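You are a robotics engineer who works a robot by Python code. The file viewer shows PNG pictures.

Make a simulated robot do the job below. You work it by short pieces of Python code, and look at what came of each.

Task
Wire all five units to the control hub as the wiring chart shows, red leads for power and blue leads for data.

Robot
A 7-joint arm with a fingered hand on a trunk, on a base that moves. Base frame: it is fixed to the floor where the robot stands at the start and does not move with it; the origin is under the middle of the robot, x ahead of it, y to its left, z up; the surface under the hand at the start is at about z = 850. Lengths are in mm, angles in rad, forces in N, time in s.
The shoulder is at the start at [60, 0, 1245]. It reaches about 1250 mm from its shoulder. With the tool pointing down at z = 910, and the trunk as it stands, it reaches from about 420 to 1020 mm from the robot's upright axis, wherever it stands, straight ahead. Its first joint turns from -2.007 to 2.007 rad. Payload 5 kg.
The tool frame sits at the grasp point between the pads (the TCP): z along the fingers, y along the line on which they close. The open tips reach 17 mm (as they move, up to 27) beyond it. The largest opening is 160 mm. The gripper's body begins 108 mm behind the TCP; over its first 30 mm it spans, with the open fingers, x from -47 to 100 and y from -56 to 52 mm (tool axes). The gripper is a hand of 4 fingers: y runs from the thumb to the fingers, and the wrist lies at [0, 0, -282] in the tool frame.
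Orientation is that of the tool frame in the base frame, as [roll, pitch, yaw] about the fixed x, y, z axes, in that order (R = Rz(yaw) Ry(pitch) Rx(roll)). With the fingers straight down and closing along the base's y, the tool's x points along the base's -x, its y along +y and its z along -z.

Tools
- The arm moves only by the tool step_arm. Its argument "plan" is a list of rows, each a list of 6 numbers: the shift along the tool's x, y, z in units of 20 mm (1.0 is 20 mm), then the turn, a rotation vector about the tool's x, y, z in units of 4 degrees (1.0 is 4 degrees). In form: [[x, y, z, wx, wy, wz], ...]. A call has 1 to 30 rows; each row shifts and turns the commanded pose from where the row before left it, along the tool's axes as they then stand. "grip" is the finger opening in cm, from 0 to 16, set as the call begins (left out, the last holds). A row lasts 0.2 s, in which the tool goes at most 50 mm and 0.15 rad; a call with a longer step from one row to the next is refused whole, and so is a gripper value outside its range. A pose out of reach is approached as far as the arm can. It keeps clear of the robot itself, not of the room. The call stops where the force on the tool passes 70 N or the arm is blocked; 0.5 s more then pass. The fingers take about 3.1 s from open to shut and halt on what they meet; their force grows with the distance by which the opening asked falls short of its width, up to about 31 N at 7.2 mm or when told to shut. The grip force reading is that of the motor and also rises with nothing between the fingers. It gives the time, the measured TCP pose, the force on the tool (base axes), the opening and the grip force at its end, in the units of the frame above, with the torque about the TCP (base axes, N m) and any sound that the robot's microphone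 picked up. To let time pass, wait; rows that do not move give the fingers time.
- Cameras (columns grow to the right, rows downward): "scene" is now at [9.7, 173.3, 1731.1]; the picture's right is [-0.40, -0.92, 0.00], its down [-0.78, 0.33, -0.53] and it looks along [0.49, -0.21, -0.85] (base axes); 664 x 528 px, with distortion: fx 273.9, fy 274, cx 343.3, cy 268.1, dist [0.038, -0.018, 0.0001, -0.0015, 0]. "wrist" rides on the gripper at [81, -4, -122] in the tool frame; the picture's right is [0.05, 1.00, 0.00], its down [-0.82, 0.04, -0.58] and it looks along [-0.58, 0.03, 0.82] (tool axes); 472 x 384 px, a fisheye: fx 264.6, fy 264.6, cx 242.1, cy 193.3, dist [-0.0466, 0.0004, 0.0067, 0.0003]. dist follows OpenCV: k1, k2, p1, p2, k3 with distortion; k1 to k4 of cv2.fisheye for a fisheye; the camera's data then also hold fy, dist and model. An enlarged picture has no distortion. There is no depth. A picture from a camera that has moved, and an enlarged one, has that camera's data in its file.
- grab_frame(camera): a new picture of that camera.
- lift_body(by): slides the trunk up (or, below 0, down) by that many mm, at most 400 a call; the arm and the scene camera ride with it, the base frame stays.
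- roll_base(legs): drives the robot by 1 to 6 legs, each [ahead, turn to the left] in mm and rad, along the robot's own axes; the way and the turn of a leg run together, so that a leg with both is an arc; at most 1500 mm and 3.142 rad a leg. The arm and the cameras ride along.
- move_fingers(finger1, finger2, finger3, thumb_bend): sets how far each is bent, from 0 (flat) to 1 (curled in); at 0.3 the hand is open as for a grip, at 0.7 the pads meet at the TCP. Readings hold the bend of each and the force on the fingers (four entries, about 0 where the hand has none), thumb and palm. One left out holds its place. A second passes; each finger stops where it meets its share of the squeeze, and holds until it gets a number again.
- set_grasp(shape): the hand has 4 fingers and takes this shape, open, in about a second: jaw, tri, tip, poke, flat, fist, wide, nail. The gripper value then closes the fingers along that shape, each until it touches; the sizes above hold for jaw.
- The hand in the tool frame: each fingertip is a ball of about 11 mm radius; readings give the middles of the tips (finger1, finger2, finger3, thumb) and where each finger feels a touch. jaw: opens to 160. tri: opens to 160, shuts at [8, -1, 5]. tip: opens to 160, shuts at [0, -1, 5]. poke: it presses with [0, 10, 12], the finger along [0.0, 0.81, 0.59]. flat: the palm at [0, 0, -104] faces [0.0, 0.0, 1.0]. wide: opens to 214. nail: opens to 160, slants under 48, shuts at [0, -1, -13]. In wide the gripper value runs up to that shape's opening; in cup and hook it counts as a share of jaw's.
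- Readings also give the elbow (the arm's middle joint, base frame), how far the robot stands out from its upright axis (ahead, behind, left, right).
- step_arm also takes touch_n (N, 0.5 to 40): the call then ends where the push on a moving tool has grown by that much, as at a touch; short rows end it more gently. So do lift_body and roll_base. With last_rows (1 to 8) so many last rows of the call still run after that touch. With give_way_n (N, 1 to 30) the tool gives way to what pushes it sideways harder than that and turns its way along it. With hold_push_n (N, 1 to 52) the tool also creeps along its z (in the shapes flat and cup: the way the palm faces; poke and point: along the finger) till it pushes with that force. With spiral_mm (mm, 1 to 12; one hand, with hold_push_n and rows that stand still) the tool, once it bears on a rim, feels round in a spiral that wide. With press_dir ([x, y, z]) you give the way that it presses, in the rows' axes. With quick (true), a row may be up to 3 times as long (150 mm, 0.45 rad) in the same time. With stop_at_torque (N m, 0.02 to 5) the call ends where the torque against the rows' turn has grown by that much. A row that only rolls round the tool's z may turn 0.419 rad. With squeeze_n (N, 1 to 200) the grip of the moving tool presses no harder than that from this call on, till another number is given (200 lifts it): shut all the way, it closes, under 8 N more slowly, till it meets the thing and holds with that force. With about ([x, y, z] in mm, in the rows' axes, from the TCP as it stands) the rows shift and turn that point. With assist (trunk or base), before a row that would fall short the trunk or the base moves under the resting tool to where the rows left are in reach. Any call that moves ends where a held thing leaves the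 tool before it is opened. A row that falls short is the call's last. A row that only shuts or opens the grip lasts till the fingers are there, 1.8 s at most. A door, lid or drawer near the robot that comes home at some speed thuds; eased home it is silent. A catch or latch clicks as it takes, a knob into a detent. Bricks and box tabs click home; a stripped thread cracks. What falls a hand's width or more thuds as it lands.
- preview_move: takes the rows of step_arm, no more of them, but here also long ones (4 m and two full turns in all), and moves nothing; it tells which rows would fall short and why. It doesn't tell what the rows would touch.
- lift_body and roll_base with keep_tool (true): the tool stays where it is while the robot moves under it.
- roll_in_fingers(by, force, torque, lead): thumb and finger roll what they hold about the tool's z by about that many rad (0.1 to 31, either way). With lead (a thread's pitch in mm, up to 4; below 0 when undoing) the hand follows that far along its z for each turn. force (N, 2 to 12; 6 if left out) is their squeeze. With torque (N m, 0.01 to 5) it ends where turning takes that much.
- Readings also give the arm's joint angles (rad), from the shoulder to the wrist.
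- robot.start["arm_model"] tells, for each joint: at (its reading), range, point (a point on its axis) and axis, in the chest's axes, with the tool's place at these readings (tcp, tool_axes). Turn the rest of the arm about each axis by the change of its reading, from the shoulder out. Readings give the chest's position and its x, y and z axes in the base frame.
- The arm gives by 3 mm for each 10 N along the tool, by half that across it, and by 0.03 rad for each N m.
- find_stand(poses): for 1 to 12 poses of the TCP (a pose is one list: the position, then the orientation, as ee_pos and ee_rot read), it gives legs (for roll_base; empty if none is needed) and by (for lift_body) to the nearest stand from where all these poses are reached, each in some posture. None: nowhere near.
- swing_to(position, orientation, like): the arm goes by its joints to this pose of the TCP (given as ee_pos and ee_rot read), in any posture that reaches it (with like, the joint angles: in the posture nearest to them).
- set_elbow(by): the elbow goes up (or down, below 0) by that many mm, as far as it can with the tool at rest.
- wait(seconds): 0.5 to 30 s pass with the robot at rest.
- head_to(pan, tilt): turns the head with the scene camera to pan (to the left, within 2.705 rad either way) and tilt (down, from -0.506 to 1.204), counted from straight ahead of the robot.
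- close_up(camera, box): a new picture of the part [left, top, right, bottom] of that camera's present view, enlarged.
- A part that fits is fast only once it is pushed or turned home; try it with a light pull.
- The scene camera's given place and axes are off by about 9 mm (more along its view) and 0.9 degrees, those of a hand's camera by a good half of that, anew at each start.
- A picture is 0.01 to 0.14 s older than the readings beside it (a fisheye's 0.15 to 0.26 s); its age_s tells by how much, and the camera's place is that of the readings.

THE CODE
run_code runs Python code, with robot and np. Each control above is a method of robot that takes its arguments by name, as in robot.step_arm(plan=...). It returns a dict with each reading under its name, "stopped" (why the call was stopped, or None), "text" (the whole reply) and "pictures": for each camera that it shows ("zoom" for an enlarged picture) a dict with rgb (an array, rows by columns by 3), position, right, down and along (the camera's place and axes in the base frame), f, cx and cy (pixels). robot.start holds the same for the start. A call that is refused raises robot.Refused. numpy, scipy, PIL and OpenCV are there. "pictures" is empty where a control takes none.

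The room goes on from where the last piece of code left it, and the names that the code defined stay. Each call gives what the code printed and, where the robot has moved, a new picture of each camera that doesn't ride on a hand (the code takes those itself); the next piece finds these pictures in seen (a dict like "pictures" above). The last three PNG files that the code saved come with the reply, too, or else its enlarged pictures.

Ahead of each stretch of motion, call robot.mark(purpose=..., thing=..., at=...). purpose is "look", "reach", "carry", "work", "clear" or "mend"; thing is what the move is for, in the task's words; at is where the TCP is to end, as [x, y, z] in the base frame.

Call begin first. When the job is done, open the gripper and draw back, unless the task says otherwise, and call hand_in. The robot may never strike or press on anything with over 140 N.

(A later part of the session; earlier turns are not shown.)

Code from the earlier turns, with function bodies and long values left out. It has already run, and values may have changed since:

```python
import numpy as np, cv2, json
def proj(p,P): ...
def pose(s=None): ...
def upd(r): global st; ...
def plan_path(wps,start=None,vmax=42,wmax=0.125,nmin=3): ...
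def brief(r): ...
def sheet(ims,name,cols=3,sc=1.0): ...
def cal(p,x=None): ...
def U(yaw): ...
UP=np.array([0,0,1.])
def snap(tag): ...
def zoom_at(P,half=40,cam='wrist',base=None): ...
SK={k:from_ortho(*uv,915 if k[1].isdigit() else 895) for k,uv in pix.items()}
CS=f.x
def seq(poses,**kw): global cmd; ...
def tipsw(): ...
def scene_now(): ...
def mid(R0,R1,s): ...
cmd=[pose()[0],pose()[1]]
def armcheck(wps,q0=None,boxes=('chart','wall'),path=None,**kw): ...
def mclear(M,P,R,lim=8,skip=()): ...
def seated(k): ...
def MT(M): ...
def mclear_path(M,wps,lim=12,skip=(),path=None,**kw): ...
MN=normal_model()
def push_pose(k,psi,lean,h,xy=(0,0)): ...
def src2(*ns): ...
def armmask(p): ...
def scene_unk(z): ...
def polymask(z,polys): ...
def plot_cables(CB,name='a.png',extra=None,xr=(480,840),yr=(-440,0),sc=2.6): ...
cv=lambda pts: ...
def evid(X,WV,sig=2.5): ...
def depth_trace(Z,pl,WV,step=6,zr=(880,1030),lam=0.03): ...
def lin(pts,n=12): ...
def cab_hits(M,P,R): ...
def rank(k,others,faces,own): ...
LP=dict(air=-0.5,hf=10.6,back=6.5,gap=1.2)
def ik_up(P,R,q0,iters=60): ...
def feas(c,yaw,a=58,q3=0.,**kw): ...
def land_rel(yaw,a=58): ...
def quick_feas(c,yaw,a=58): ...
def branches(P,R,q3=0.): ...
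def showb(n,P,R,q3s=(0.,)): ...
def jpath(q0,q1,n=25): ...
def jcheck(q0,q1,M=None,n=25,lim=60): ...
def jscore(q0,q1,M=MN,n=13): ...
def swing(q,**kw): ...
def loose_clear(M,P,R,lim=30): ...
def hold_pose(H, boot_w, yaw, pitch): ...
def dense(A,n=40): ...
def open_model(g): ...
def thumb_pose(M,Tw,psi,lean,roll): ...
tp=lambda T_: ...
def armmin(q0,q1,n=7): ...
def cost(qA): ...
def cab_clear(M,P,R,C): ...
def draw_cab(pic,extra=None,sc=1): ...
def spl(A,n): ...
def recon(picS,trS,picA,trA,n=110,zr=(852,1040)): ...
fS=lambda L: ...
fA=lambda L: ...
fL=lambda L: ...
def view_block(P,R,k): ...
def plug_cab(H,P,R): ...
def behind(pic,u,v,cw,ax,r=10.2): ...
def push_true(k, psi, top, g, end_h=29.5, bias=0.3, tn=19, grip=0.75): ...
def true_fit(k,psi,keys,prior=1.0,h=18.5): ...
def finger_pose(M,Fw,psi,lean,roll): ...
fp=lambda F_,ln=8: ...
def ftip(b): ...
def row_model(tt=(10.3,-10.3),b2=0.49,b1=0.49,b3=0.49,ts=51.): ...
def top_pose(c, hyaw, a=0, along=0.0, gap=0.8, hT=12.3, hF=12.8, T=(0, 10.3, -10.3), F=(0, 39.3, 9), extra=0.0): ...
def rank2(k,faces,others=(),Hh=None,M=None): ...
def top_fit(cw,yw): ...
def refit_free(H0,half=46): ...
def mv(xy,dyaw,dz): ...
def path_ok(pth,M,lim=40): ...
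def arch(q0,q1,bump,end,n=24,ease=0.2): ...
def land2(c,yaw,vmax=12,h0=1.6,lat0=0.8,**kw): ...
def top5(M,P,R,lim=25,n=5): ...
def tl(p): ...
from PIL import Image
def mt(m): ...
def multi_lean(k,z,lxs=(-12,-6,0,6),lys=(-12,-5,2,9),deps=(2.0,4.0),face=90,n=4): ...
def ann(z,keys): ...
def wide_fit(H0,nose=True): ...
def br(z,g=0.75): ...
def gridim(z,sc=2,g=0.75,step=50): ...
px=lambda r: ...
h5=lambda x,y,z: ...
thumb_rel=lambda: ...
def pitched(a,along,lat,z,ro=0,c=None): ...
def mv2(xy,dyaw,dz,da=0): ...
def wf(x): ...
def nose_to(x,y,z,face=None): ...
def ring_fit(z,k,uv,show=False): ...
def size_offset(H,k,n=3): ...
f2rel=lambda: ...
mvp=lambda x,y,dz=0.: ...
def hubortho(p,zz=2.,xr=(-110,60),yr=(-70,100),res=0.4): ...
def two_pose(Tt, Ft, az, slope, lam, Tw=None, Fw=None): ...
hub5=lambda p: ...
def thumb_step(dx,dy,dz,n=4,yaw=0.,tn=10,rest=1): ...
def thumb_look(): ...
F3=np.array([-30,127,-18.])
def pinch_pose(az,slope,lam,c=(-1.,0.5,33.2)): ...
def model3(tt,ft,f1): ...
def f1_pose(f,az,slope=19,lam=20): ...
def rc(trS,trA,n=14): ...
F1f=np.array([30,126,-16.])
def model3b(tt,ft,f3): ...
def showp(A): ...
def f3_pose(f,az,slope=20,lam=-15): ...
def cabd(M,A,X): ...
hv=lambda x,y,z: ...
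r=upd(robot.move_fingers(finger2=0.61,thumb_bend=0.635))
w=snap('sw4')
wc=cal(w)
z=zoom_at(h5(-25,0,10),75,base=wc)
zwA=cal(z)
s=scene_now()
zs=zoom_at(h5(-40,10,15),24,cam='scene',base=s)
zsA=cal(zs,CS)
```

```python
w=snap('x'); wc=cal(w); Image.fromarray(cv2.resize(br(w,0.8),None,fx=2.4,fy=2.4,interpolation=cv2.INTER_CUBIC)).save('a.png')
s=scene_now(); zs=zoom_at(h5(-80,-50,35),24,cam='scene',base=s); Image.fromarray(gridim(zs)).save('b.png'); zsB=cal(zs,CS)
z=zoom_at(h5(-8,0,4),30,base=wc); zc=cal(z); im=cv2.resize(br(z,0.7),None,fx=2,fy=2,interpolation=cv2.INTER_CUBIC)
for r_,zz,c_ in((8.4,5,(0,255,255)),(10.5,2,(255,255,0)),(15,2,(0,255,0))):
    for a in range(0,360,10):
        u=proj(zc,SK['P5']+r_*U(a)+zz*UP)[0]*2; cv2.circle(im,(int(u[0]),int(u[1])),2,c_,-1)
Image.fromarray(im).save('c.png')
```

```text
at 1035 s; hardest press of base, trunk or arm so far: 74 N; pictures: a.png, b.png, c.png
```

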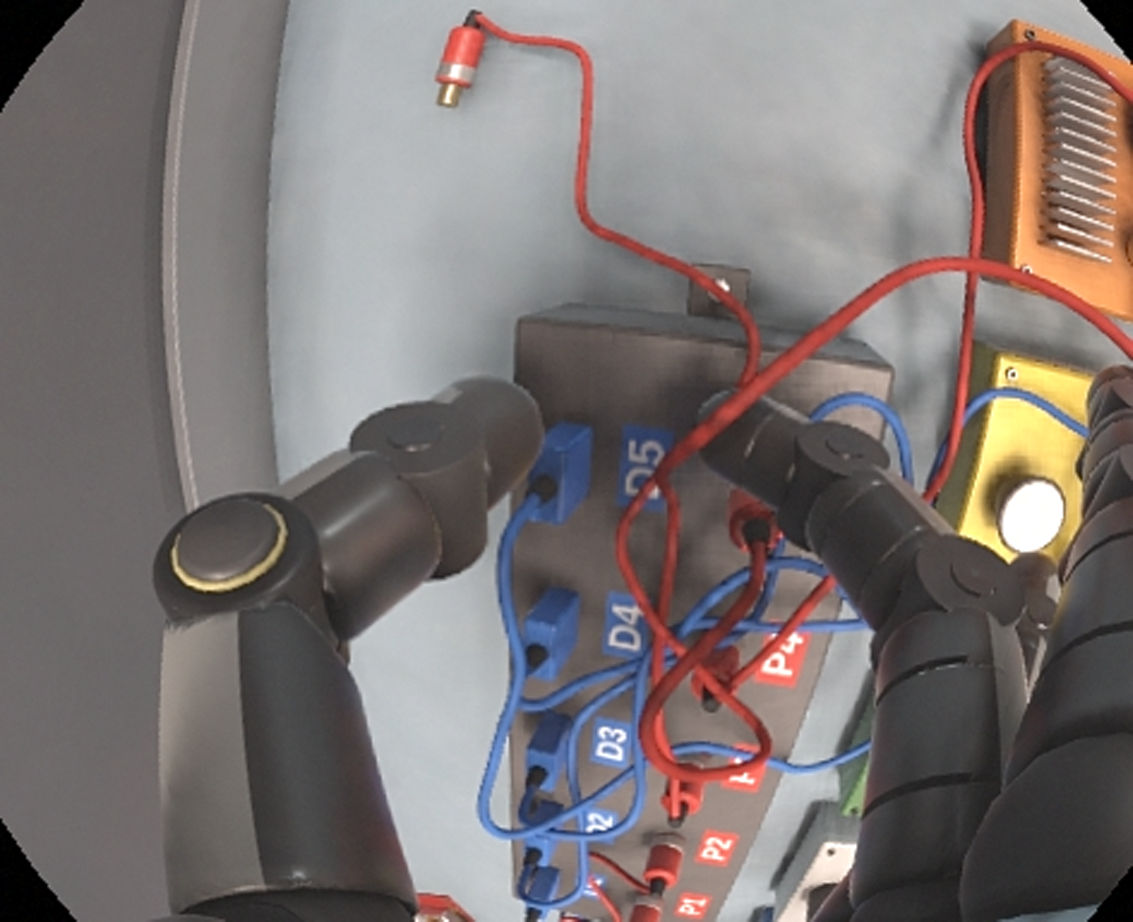

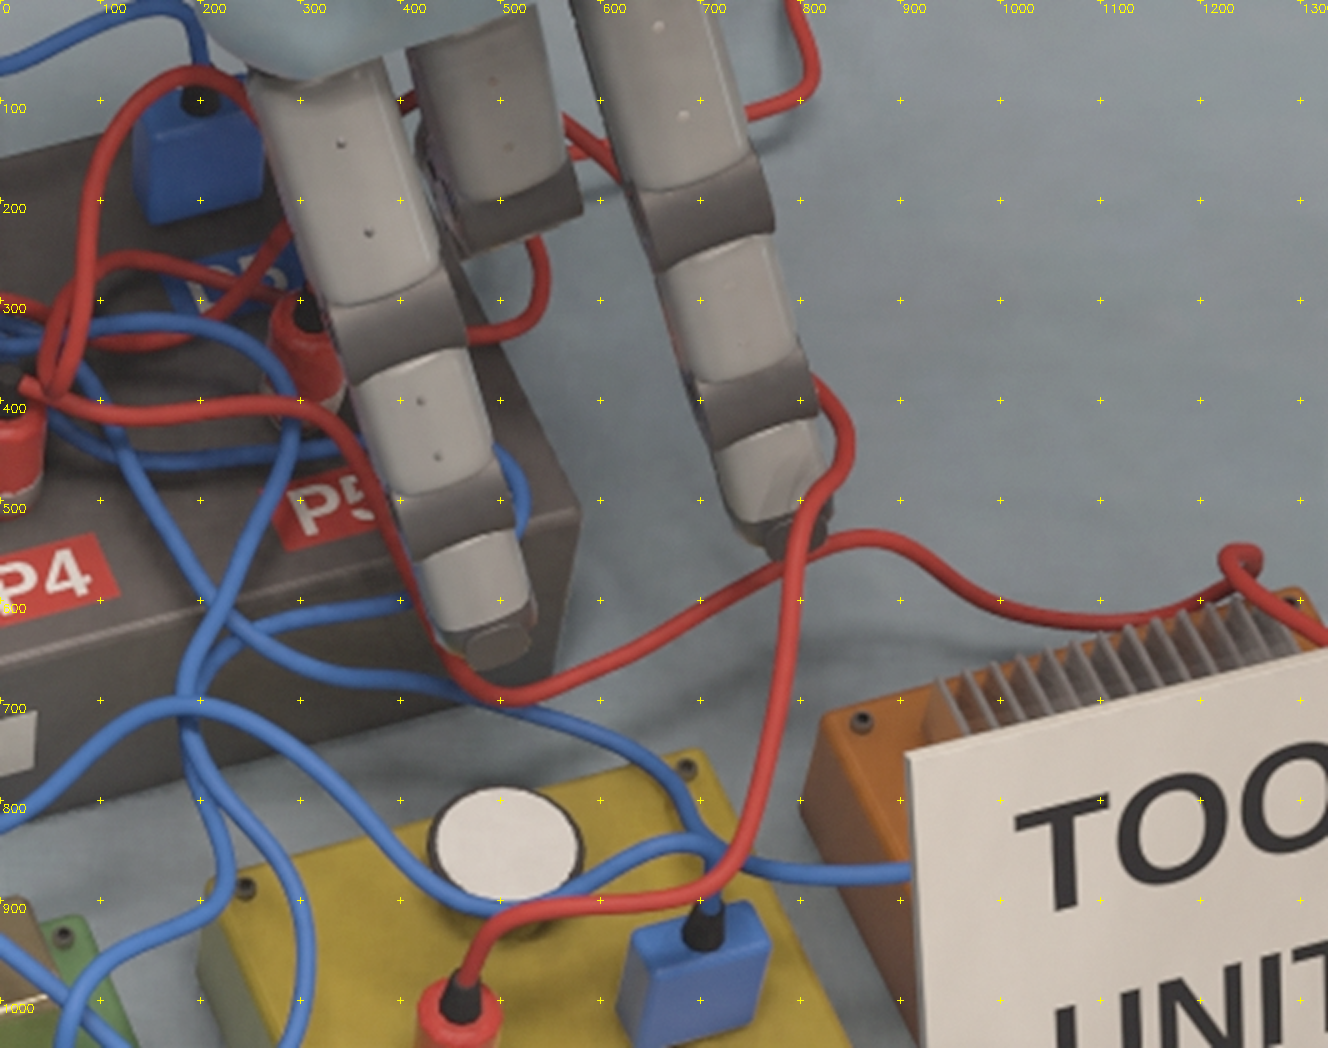

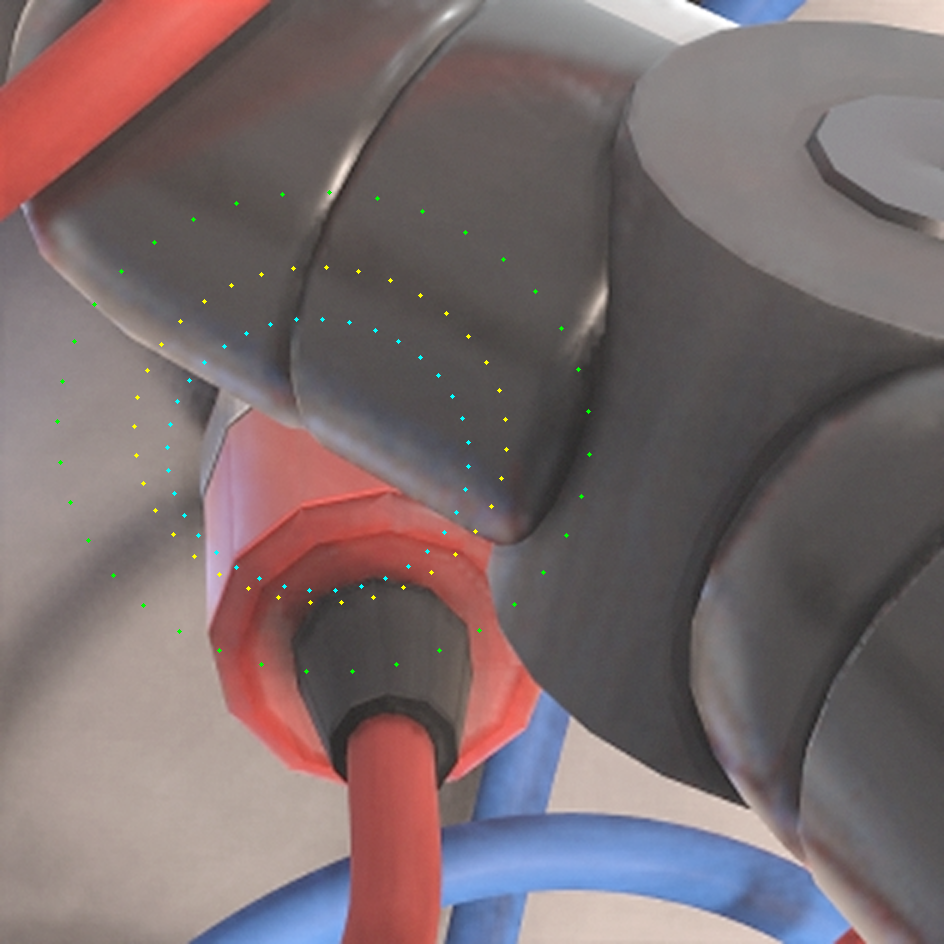

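```python
robot.mark(purpose='mend',thing='red lamp lead draped over the fingers',at=[float(v) for v in pose()[0]])
r=upd(robot.move_fingers(finger1=0.3,finger2=0.44)); brief(r)
w=snap('x'); wc=cal(w); Image.fromarray(cv2.resize(br(w,0.8),None,fx=2.4,fy=2.4,interpolation=cv2.INTER_CUBIC)).save('a.png')
s=scene_now(); zs=zoom_at(h5(-60,-30,25),26,cam='scene',base=s); Image.fromarray(gridim(zs)).save('b.png'); zsB=cal(zs,CS)
z=zoom_at(h5(-8,0,4),40,base=wc); zc=cal(z); im=cv2.resize(br(z,0.7),None,fx=2,fy=2,interpolation=cv2.INTER_CUBIC)
for r_,zz,c_ in((8.4,5,(0,255,255)),(10.5,2,(255,255,0)),(15,2,(0,255,0))):
    for a in range(0,360,10):
        u=proj(zc,SK['P5']+r_*U(a)+zz*UP)[0]*2; cv2.circle(im,(int(u[0]),int(u[1])),2,c_,-1)
Image.fromarray(im).save('c.png')
```

```text
t 1036.3 stop None pos [718.2, -283.2, 986.1] F [-0.1, -0.1, -0.28] T [-0.01, -0.02, 0.01] q [0.867, 1.077, 0.691, 1.878, 1.356, -0.691, 1.199]
   bend [0.29, 0.44, 0.0, 0.63] ff [0.0, 0.0, 0.0, 0.1, 0.0, 0.1] tips [0.4, 61.6, 6.7] [0.6, -26.0, 3.5] err [-1.87  0.33  1.65] [ 0.05  0.04 -0.27]
   >> hardest press of base, trunk or arm so far: 74 N
   >> stops so far: 1
at 1036 s; hardest press of base, trunk or arm so far: 74 N; pictures: scene, a.png, b.png, c.png
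```

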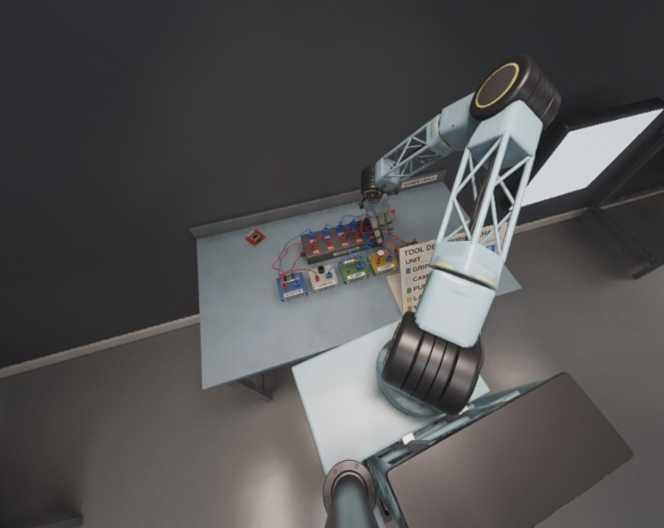

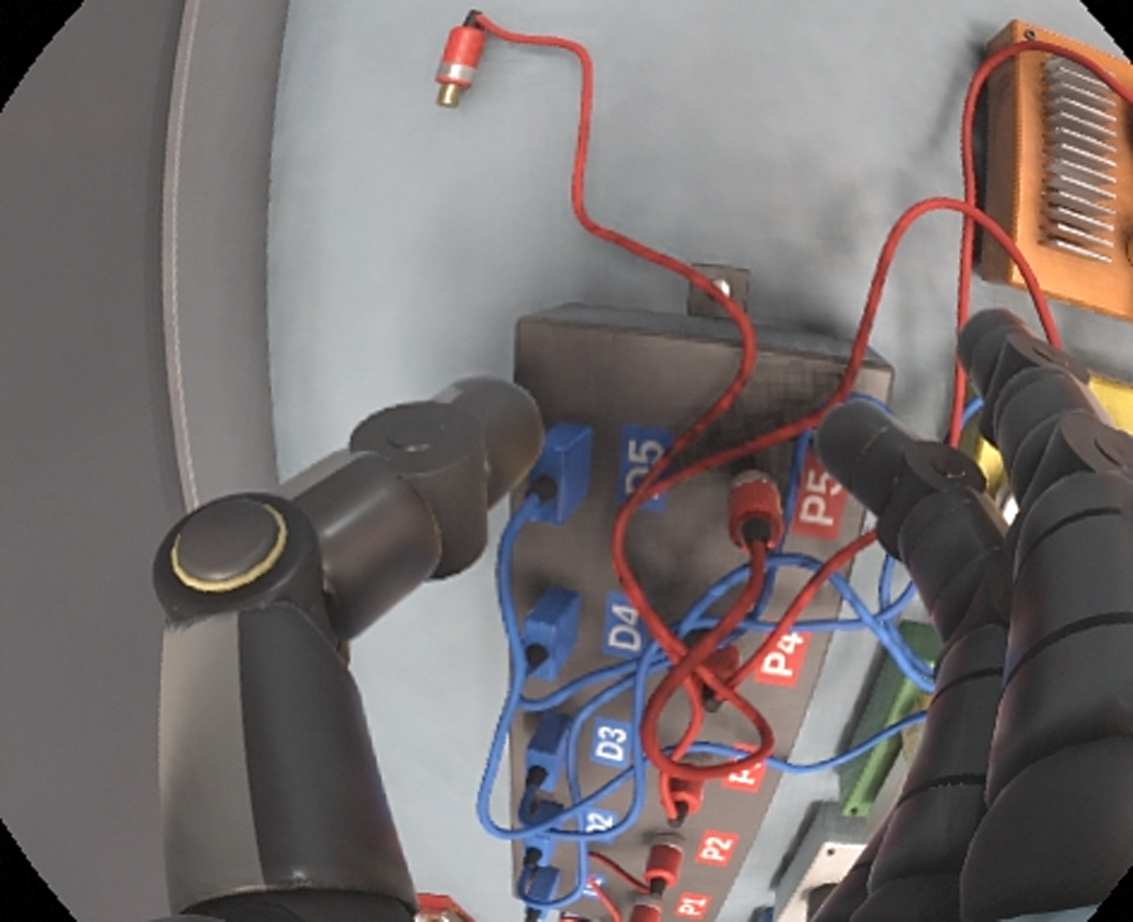

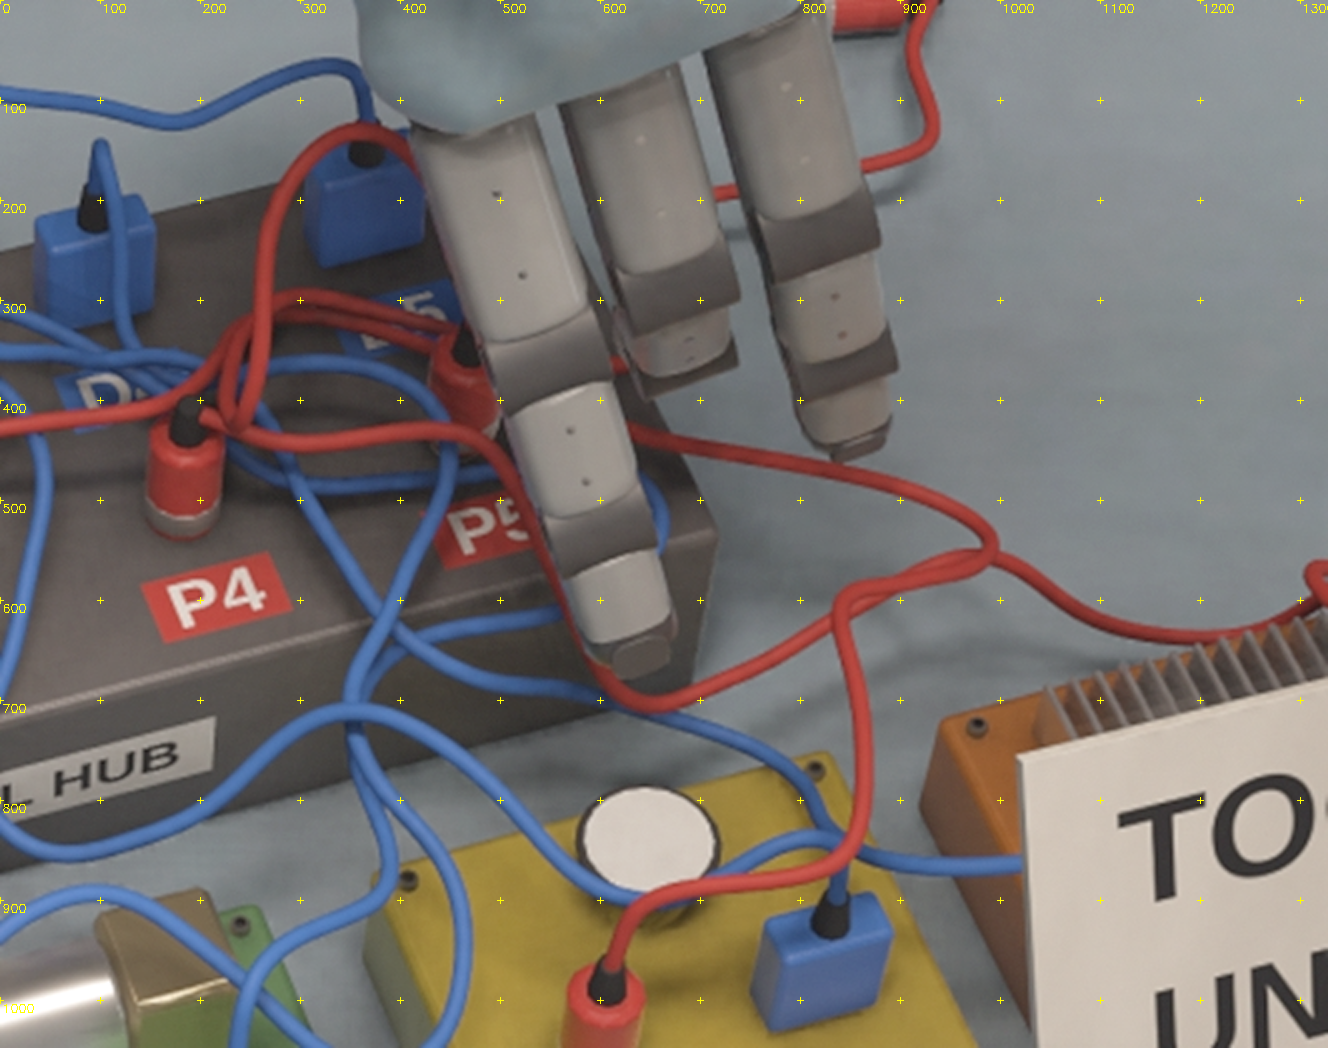

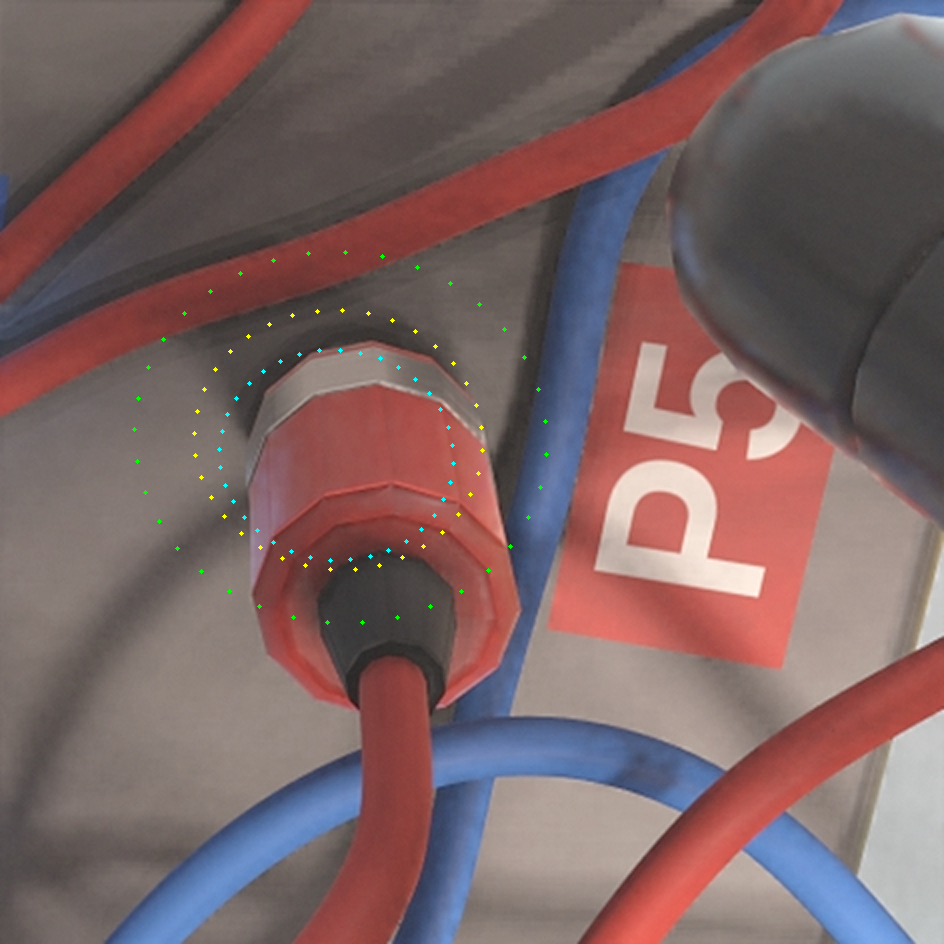

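```python
z=zoom_at(h5(-25,15,15),60,base=wc); zwA=cal(z); Image.fromarray(gridim(z)).save('a.png'); zsA=zsB
for psi in (-95,-85,-75):
    for lean in (18,25):
        A=push_pose('P5',psi,lean,54,(-3,1)); qs=armcheck([A]); print(psi,lean,mclear(MT(MN),*push_pose('P5',psi,lean,34,(0,0)),lim=12,skip=('plugP5','bootP5')))
```

```text
arm axis distances {} end q [ 1.15  1.36  1.01  1.64  2.14 -0.9   0.24] elbow [ 294. -435. 1476.]
-95 18 {}
arm axis distances {} end q [ 1.2   1.43  1.07  1.59  2.22 -0.95  0.13] elbow [ 274. -451. 1441.]
-95 25 {}
arm axis distances {} end q [ 1.13  1.37  1.02  1.6   2.16 -0.97  0.06] elbow [ 304. -431. 1470.]
-85 18 {}
arm axis distances {} end q [ 1.17  1.44  1.07  1.53  2.24 -1.04 -0.04] elbow [ 291. -443. 1436.]
-85 25 {}
arm axis distances {} end q [ 1.1   1.38  1.02  1.56  2.17 -1.04 -0.11] elbow [ 316. -425. 1465.]
-75 18 {}
arm axis distances {} end q [ 1.13  1.45  1.07  1.48  2.24 -1.13 -0.21] elbow [ 308. -434. 1432.]
-75 25 {}
at 1036 s; hardest press of base, trunk or arm so far: 74 N; pictures: a.png
```

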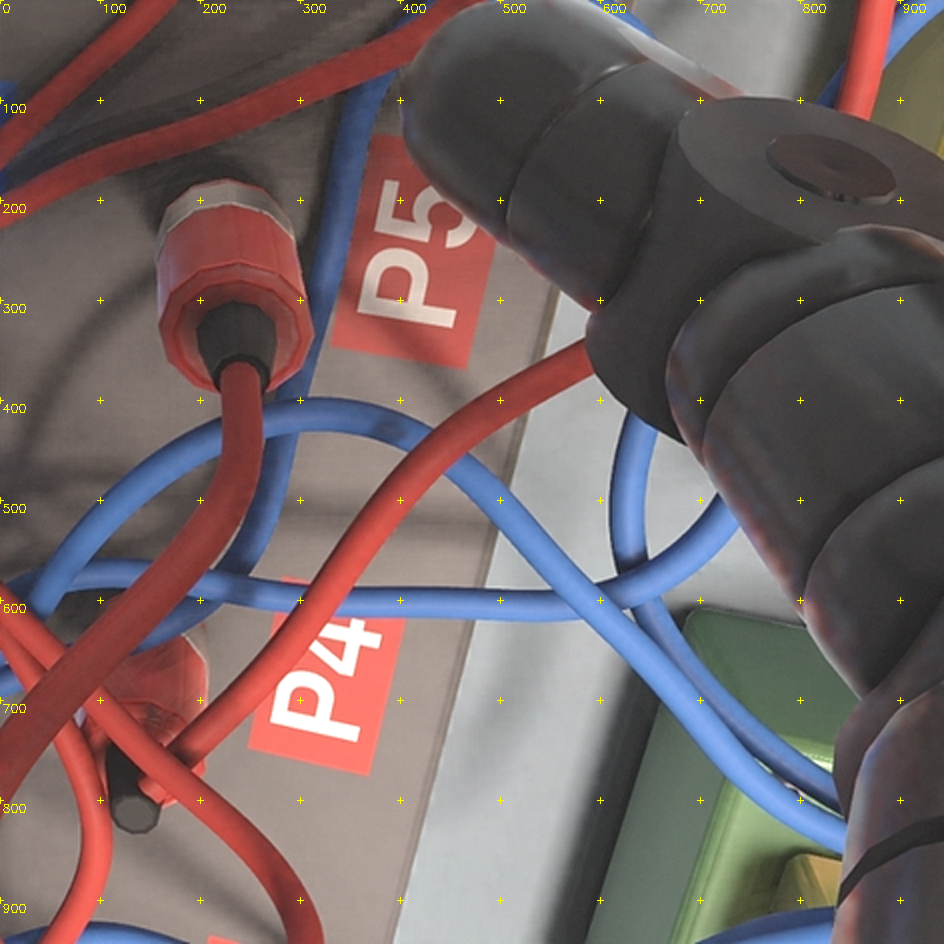

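```python
print('B4 arch'); XB4=rc([(270,368),(330,362),(390,372),(435,410),(447,465),(425,540),(390,615),(360,680)],[(30,630),(70,540),(130,480),(210,432),(300,410),(380,418),(450,460),(520,535),(600,610),(680,700),(750,780)])
print('RH'); XRH=rc([(235,430),(300,442),(380,436),(450,432),(495,450),(520,500),(545,560),(570,620)],[(170,770),(240,695),(310,610),(375,505),(440,435),(510,390),(585,355),(660,320),(760,260)])
for psi in (-95,-85,-75,-65):
    for h in (54,42,33):
        A=push_pose('P5',psi,25,h,(-1,0)); print(psi,h,'B4',cabd(MN,A,XB4),'RH',cabd(MN,A,XRH))
```

```text
B4 arch
err 0.95
[[13.0, 41.0, 25.0], [11.0, 34.0, 26.0], [8.0, 28.0, 28.0], [4.0, 22.0, 29.0], [-0.0, 16.0, 29.0], [-6.0, 12.0, 28.0], [-13.0, 11.0, 26.0], [-18.0, 11.0, 22.0], [-24.0, 13.0, 19.0], [-30.0, 17.0, 16.0], [-35.0, 21.0, 13.0], [-43.0, 28.0, 15.0], [-47.0, 32.0, 12.0], [-50.0, 36.0, 7.0], [-54.0, 40.0, 3.0]]
RH
err 1.56
[[-7.0, 57.0, 33.0], [-10.0, 51.0, 31.0], [-13.0, 45.0, 31.0], [-16.0, 39.0, 32.0], [-18.0, 32.0, 33.0], [-19.0, 26.0, 34.0], [-20.0, 19.0, 34.0], [-23.0, 13.0, 34.0], [-26.0, 8.0, 34.0], [-31.0, 3.0, 31.0], [-35.0, 2.0, 26.0], [-40.0, 1.0, 22.0], [-45.0, -1.0, 17.0], [-50.0, -2.0, 13.0], [-55.0, -4.0, 8.0]]
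-95 54 B4 ('f2', 14.0) RH ('f2', 11.5)
-95 42 B4 ('f2', 3.3) RH ('f2', 3.2)
-95 33 B4 ('f2', -0.7) RH ('f2', -0.5)
-85 54 B4 ('f2', 15.1) RH ('f2', 11.7)
-85 42 B4 ('f2', 4.3) RH ('f2', 4.9)
-85 33 B4 ('f2', 0.5) RH ('f2', 2.0)
-75 54 B4 ('thumb', 13.6) RH ('f2', 12.0)
-75 42 B4 ('thumb', 4.4) RH ('f2', 6.7)
-75 33 B4 ('f2', 2.6) RH ('f2', 4.6)
-65 54 B4 ('thumb', 12.5) RH ('f2', 12.7)
-65 42 B4 ('thumb', 1.8) RH ('f2', 8.7)
-65 33 B4 ('thumb', 1.5) RH ('f2', 6.9)
at 1036 s; hardest press of base, trunk or arm so far: 74 N; pictures: none, as the robot has not moved
```

```python
Pp,Rp=push_pose('P5',-80,25,51,(-2.5,1.0)); p0,Rc=cmd; G=MN['G']; print(hub5(p0+Rc@G))
R1=mid(Rc,Rp,0.5); R2=mid(Rc,Rp,0.88)
wps=[(h5(10,-33,64)-R1@G,R1),(h5(0,-17,57)-R2@G,R2),(Pp,Rp)]
path=plan_path(wps,vmax=7,wmax=0.085); M24=open_model(2.4)
for p,R in path[::2]: print(hub5(p+R@[0,-24,4]),hub5(p+R@[0,23,6]),hub5(p+R@F1f),hub5(p+R@F3))
print(len(path),mclear_path(M24,None,path=path,lim=8)); qs=armcheck(None,path=path)
robot.mark(purpose='reach',thing='red plug at P5',at=[float(v) for v in Pp])
r=seq(path+[path[-1]]*2,grip=2.4,squeeze_n=30)
top,g,Hq=true_fit('P5',90,['P5'],prior=1.0); print([hub5(t).tolist() for t in tipsw()])
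```

```text
[ 37.9 -35.3  69.1]
[ 57.3 -34.4  75.7] [ 12.7 -36.1  60.7] [-93.3 -63.3  59.1] [-92.7  -4.4  47.7]
[ 47.5 -32.8  72.3] [  2.1 -35.8  60.3] [-102.   -70.    62.6] [-105.8  -10.2   58.3]
[ 36.7 -30.7  68.8] [ -9.2 -35.6  59.8] [-110.2  -77.5   65.2] [-118.3  -18.1   69. ]
[ 29.3 -24.1  64.4] [-16.8 -31.3  58.2] [-114.2  -80.9   65.5] [-125.7  -23.2   77.5]
[ 24.1 -14.3  59.5] [-21.8 -24.   55.8] [-114.9  -81.1   63.6] [-129.1  -26.3   83.6]
[20.9 -2.  54.8] [-24.7 -13.4  52.4] [-114.8  -75.1   59.9] [-130.2  -22.7   84.9]
[19.6  6.9 51.6] [-25.8  -5.4  49.8] [-114.5  -69.2   57.1] [-130.4  -18.1   84.3]
13 {'thumb/bootP5': (4.9, '13/13')}
arm axis distances {} end q [ 1.14  1.45  1.07  1.5   2.24 -1.08 -0.13] elbow [ 300. -438. 1432.]
t 1039.5 stop None pos [684.4, -246.5, 968.3] F [0.2, 0.31, -0.14] T [0.0, -0.02, 0.02] q [1.145, 1.442, 1.059, 1.508, 2.251, -1.077, -0.127]
   bend [0.02, 0.64, 0.02, 0.64] ff [0.0, 0.1, 0.0, 0.1, 0.0, 0.0] tips [-0.5, 21.0, 6.1] [0.1, -24.5, 4.6] err [-0.89  0.34  1.75] [ 0.11 -0.07 -0.31]
   >> joints allow a turn about the tool's z of: [3.491, -2.967]
   >> hardest press of base, trunk or arm so far: 74 N
   >> stops so far: 1
P5 [ 0.45 -1.48  0.  ] 0.53 22 0.72 False
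true-read [ 1.  -0.8  0.2] inl 111 top [-2.7  1.3 31.7] mouth [-0.3 -0.4] lean [-4.4  3. ] tips [-2.6  1.  52.5]
[[-112.9, -66.4, 56.0], [-24.9, -4.0, 51.7], [-128.6, -14.7, 83.0], [19.1, 7.3, 52.8]]
at 1040 s; hardest press of base, trunk or arm so far: 74 N; pictures: scene, a.png
```

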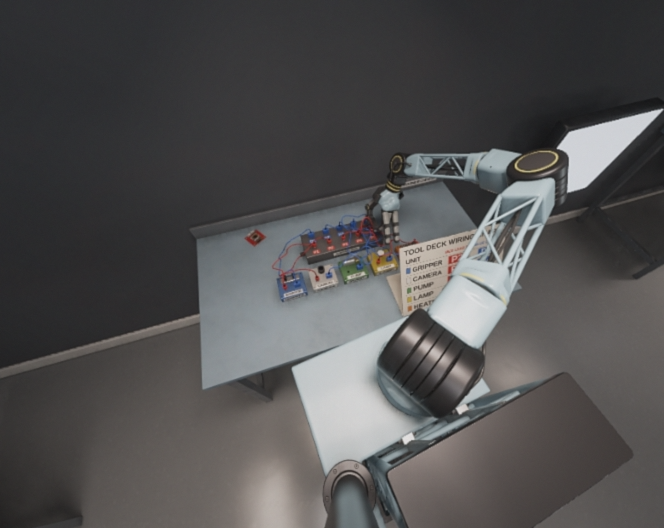

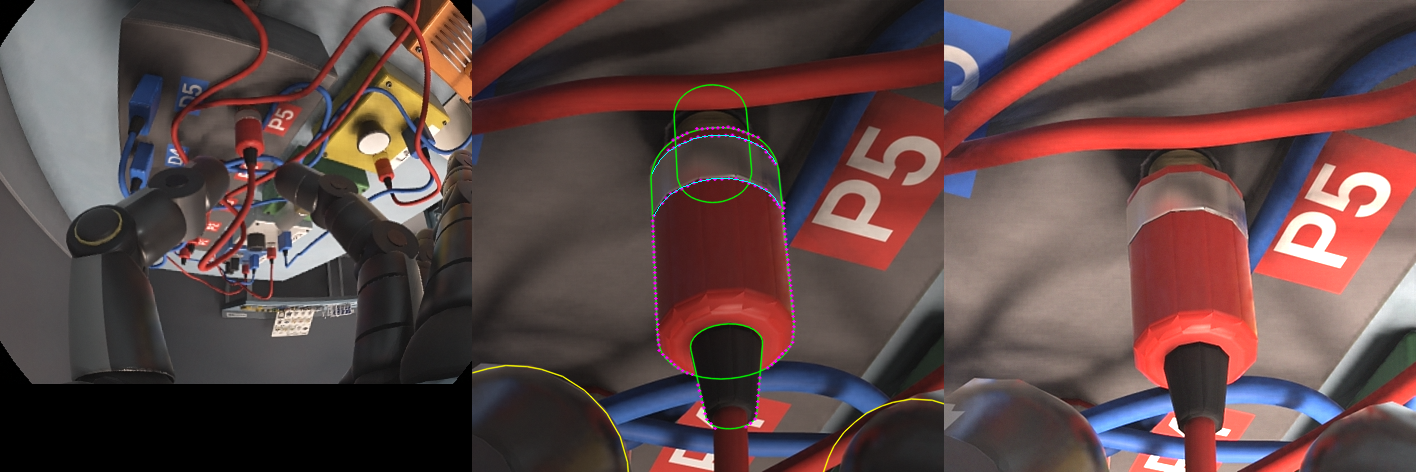

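```python
p0,Rc=cmd; d=np.array([-0.6,0.4,-10.8])
r=seq([(p0+d*s_,Rc) for s_ in (0.2,0.5,0.8,1,1,1)])
top,g,Hq=true_fit('P5',90,['P5'],prior=1.0); print([hub5(t).tolist() for t in tipsw()])
```

```text
t 1040.8 stop None pos [684.7, -246.8, 957.0] F [-0.02, 0.05, 0.38] T [0.0, 0.0, 0.0] q [1.143, 1.454, 1.051, 1.504, 2.243, -1.066, -0.129]
   bend [0.02, 0.64, 0.02, 0.64] ff [0.1, 0.1, 0.0, 0.0, 0.1, 0.0] tips [-0.5, 21.0, 6.1] [0.1, -24.5, 4.6] err [ 0.01 -0.36  1.25] [-0.   -0.08 -0.31]
   >> joints allow a turn about the tool's z of: [3.491, -2.967]
   >> hardest press of base, trunk or arm so far: 74 N
   >> stops so far: 1
P5 none
true-read [-2.   0.8  0.7] inl 115 top [-4.4  1.5 31.8] mouth [-1.9 -0.4] lean [-4.4  3.4] tips [-5.3  2.2 41.6]
[[-112.6, -66.7, 44.8], [-24.6, -4.3, 40.4], [-128.3, -14.9, 71.7], [19.5, 7.0, 41.5]]
at 1041 s; hardest press of base, trunk or arm so far: 74 N; pictures: scene, a.png
```

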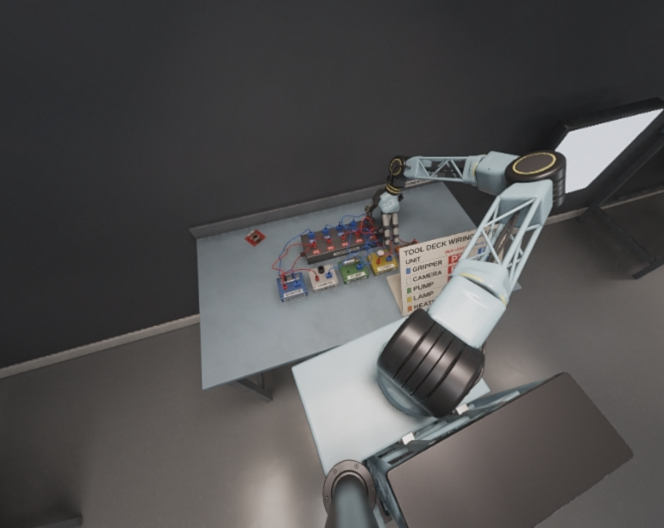

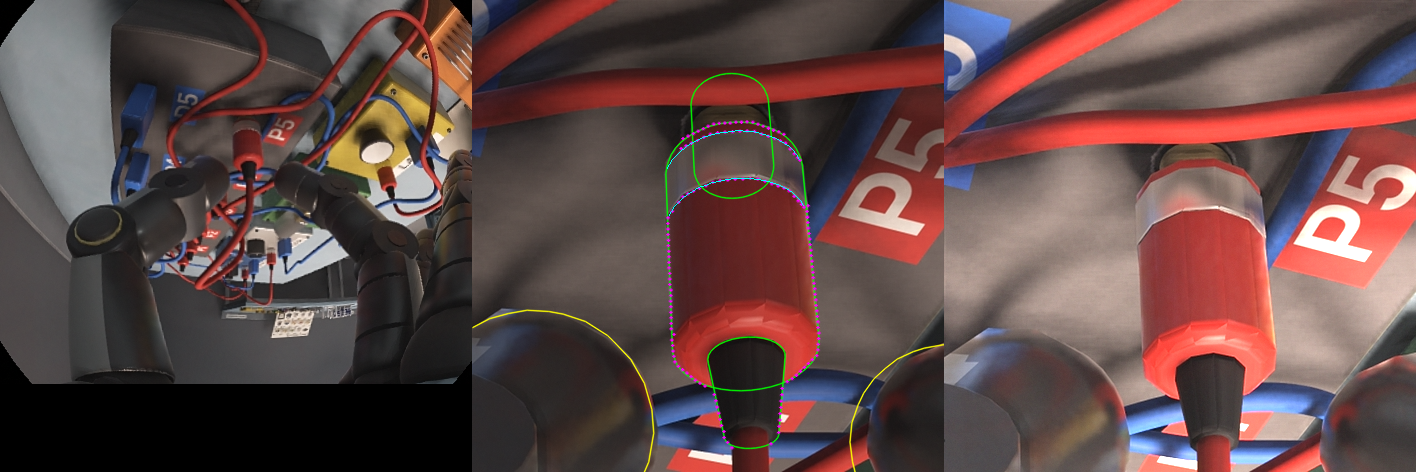

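```python
p0,Rc=cmd; dl=np.array([2.7,-1.9,0])
robot.mark(purpose='work',thing='red plug into P5',at=[float(v) for v in p0+dl-UP*10])
r=seq([(p0+dl*.3,Rc)]*3+[(p0+dl*min(1,.3+.2*i)-UP*1.7*i,Rc) for i in range(1,9)],grip=0.0,squeeze_n=13,touch_n=23)
w=snap('pushed P5'); z=zoom_at(SK['P5']+10*UP,45,base=cal(w)); sheet([w,br(z,0.7)],'a.png',2); print([hub5(t).tolist() for t in tipsw()])
```

```text
t 1044.2 stop None pos [686.9, -246.5, 950.4] F [-1.0, 0.7, 17.3] T [0.09, 0.13, 0.01] q [1.133, 1.468, 1.047, 1.482, 2.241, -1.07, -0.138]
   bend [0.26, 0.7, 0.27, 0.69] ff [0.0, 21.4, 0.0, 0.0, 15.0, 0.0] tips [0.1, 9.4, 5.1] [0.6, -14.3, 4.1] err [-0.49  1.84  8.25] [ 0.15  0.06 -0.31]
   >> touch: [-, [3.6, 4.0, 9.4], -, [2.7, -5.0, 5.3]]
   >> joints allow a turn about the tool's z of: [3.491, -2.967]
   >> heard: snap
   >> hardest press of base, trunk or arm so far: 74 N
   >> stops so far: 1
[[-86.3, -51.8, 22.7], [-11.0, -1.5, 34.5], [-100.6, 1.6, 47.2], [12.0, 4.1, 35.1]]
at 1044 s; hardest press of base, trunk or arm so far: 74 N; pictures: scene, a.png
```

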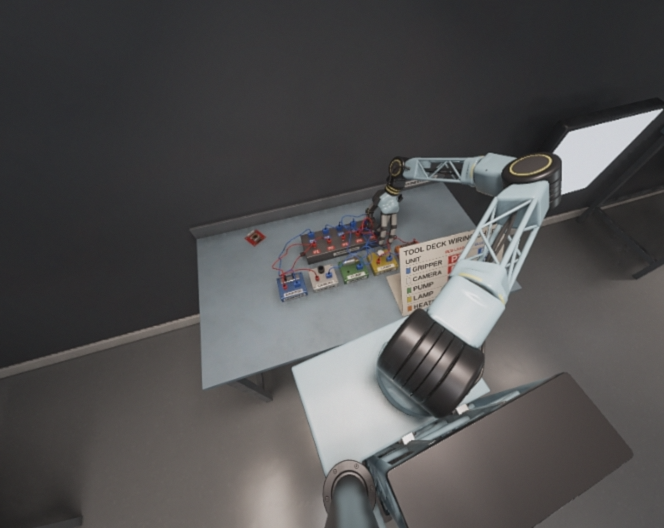

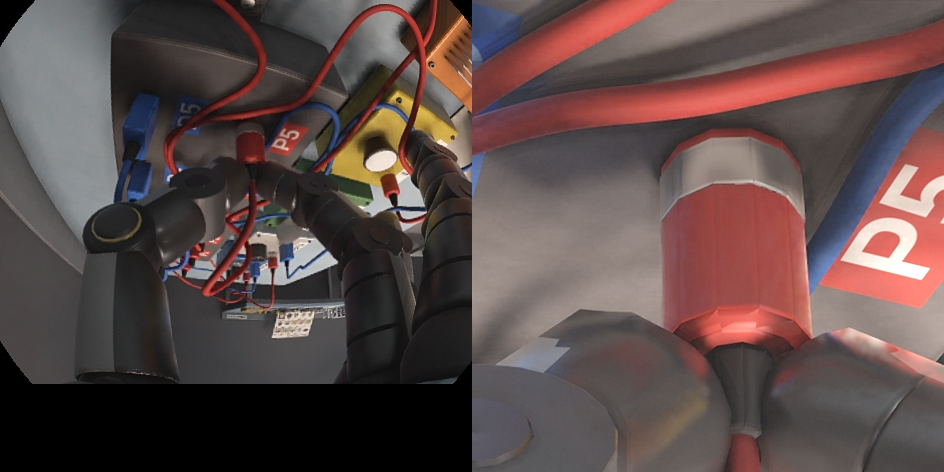

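```python
seated('P5')
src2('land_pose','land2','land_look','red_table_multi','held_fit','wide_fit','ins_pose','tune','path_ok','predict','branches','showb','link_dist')
print(LP)
s=scene_now(); zs=zoom_at([780,-390,860],20,cam='scene',base=s); Image.fromarray(gridim(zs)).save('b.png'); zsP=cal(zs,CS)
zs=zoom_at(h5(-90,-40,15),24,cam='scene',base=s); Image.fromarray(gridim(zs)).save('c.png'); zsA=cal(zs,CS)
wc=cal(w); z=zoom_at(h5(-90,-50,15),95,base=wc); zwA=cal(z); Image.fromarray(gridim(z)).save('a.png')
```

```text
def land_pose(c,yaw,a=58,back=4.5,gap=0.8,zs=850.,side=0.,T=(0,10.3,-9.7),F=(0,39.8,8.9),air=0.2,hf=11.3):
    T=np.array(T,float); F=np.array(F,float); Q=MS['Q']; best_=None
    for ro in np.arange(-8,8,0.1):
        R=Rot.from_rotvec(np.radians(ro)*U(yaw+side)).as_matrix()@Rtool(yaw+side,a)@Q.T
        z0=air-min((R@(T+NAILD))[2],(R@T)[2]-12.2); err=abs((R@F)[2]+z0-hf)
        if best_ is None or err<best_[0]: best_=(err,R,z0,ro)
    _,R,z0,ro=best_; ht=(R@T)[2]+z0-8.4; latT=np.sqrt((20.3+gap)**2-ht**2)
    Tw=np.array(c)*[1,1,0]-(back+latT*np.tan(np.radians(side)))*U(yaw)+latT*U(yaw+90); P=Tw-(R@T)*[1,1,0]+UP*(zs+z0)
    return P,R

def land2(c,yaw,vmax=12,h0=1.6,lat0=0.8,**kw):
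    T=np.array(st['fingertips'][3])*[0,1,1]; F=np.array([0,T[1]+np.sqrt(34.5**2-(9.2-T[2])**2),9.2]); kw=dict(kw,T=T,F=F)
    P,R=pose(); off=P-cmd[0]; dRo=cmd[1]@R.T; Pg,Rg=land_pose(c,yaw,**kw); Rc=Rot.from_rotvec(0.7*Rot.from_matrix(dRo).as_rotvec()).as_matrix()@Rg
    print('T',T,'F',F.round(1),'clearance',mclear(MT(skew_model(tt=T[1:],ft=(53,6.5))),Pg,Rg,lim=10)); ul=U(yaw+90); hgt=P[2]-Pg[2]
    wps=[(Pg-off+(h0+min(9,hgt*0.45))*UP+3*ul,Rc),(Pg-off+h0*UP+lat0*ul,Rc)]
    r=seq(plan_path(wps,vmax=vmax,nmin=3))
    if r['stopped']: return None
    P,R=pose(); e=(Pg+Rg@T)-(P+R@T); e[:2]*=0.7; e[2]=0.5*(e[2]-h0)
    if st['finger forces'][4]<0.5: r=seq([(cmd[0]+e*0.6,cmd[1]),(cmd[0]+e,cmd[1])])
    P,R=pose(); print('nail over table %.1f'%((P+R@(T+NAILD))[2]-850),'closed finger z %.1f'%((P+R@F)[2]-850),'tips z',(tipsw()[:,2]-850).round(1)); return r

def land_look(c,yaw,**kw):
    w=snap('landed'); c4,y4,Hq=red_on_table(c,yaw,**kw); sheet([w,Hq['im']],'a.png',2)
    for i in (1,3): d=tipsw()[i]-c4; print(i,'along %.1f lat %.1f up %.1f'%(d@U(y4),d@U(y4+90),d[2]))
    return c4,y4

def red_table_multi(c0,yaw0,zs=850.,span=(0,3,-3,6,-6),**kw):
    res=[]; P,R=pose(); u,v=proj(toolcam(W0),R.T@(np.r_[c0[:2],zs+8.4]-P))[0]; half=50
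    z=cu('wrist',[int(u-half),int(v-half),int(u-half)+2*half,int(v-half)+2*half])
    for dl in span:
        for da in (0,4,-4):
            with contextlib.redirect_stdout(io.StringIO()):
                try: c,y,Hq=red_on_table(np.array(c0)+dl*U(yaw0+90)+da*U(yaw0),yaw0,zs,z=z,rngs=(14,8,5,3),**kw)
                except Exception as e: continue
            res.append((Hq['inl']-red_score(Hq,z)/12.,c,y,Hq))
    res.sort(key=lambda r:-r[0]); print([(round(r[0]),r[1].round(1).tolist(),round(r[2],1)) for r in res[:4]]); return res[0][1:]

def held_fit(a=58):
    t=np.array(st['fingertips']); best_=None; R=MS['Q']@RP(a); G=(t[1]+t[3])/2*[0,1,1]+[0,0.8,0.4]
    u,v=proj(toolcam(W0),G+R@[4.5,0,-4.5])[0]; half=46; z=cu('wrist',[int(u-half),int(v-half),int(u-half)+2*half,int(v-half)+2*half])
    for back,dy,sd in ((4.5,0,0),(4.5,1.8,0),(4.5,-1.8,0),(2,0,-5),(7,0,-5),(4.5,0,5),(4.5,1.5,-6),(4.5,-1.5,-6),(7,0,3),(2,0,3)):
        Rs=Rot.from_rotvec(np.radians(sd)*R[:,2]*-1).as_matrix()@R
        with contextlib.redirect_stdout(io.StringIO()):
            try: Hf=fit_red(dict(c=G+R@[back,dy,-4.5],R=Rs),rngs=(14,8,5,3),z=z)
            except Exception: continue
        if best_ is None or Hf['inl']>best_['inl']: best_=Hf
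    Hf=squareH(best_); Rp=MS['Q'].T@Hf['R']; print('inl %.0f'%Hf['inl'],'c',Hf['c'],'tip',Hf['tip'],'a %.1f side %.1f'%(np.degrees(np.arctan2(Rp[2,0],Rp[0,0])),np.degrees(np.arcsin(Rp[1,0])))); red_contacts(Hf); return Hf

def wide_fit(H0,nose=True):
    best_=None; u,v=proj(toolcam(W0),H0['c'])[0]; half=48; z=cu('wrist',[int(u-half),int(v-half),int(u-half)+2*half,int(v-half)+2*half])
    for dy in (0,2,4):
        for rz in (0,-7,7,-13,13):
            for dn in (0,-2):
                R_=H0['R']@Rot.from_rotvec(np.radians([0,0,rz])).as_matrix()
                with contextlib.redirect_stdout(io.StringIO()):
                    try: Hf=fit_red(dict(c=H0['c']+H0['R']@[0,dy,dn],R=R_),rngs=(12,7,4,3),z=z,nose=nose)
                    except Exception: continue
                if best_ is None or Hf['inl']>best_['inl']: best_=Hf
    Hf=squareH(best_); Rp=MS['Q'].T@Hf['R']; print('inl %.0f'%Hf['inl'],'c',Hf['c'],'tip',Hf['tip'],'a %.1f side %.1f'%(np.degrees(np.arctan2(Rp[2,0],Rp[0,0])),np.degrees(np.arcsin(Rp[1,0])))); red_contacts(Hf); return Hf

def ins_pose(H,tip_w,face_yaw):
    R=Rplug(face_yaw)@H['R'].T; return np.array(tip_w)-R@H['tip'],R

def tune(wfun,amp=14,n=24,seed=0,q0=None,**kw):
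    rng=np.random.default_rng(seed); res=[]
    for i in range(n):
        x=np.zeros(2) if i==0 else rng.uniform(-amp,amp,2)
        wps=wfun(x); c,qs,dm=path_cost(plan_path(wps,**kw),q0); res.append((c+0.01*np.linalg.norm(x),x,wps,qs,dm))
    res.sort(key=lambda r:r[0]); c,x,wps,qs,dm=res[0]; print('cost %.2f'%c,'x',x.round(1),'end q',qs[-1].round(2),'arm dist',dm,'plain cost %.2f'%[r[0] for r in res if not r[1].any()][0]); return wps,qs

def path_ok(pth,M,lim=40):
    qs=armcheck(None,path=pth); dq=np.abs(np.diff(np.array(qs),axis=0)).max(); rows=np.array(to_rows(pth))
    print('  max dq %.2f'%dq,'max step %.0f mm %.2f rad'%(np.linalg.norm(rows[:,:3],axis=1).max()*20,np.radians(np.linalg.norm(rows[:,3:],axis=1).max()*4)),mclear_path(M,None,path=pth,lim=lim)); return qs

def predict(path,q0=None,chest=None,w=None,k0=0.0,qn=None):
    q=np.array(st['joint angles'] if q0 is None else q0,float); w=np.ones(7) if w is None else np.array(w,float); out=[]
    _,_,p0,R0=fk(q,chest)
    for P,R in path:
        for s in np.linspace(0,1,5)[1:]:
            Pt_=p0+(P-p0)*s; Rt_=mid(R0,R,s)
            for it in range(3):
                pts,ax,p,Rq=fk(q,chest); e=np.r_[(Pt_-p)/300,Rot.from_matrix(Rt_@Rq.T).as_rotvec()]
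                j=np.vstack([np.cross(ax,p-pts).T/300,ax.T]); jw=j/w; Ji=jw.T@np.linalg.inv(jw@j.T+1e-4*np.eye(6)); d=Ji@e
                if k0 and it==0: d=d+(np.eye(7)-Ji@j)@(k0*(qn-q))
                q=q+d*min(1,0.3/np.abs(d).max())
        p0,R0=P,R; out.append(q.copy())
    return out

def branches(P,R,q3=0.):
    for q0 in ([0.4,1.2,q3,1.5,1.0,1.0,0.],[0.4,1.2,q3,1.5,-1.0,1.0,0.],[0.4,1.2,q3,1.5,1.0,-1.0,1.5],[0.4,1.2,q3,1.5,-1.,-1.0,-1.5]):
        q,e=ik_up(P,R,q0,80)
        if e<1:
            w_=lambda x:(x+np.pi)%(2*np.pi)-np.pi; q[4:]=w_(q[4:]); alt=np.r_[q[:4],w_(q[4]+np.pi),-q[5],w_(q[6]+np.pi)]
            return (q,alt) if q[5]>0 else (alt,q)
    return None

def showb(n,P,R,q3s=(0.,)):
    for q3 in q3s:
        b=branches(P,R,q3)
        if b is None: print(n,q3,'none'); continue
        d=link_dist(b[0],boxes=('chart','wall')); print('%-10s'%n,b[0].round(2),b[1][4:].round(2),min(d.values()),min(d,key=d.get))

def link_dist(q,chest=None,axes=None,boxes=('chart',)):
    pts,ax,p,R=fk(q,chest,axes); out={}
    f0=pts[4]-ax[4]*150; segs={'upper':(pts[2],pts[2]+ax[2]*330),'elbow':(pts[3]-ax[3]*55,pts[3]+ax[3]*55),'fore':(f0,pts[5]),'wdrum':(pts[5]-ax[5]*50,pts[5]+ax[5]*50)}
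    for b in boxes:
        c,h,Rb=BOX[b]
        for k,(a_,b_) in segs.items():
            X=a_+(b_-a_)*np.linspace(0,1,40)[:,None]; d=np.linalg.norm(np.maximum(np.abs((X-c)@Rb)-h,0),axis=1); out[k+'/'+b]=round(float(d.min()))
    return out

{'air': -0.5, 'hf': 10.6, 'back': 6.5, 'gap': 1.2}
at 1044 s; hardest press of base, trunk or arm so far: 74 N; pictures: b.png, c.png, a.png
```

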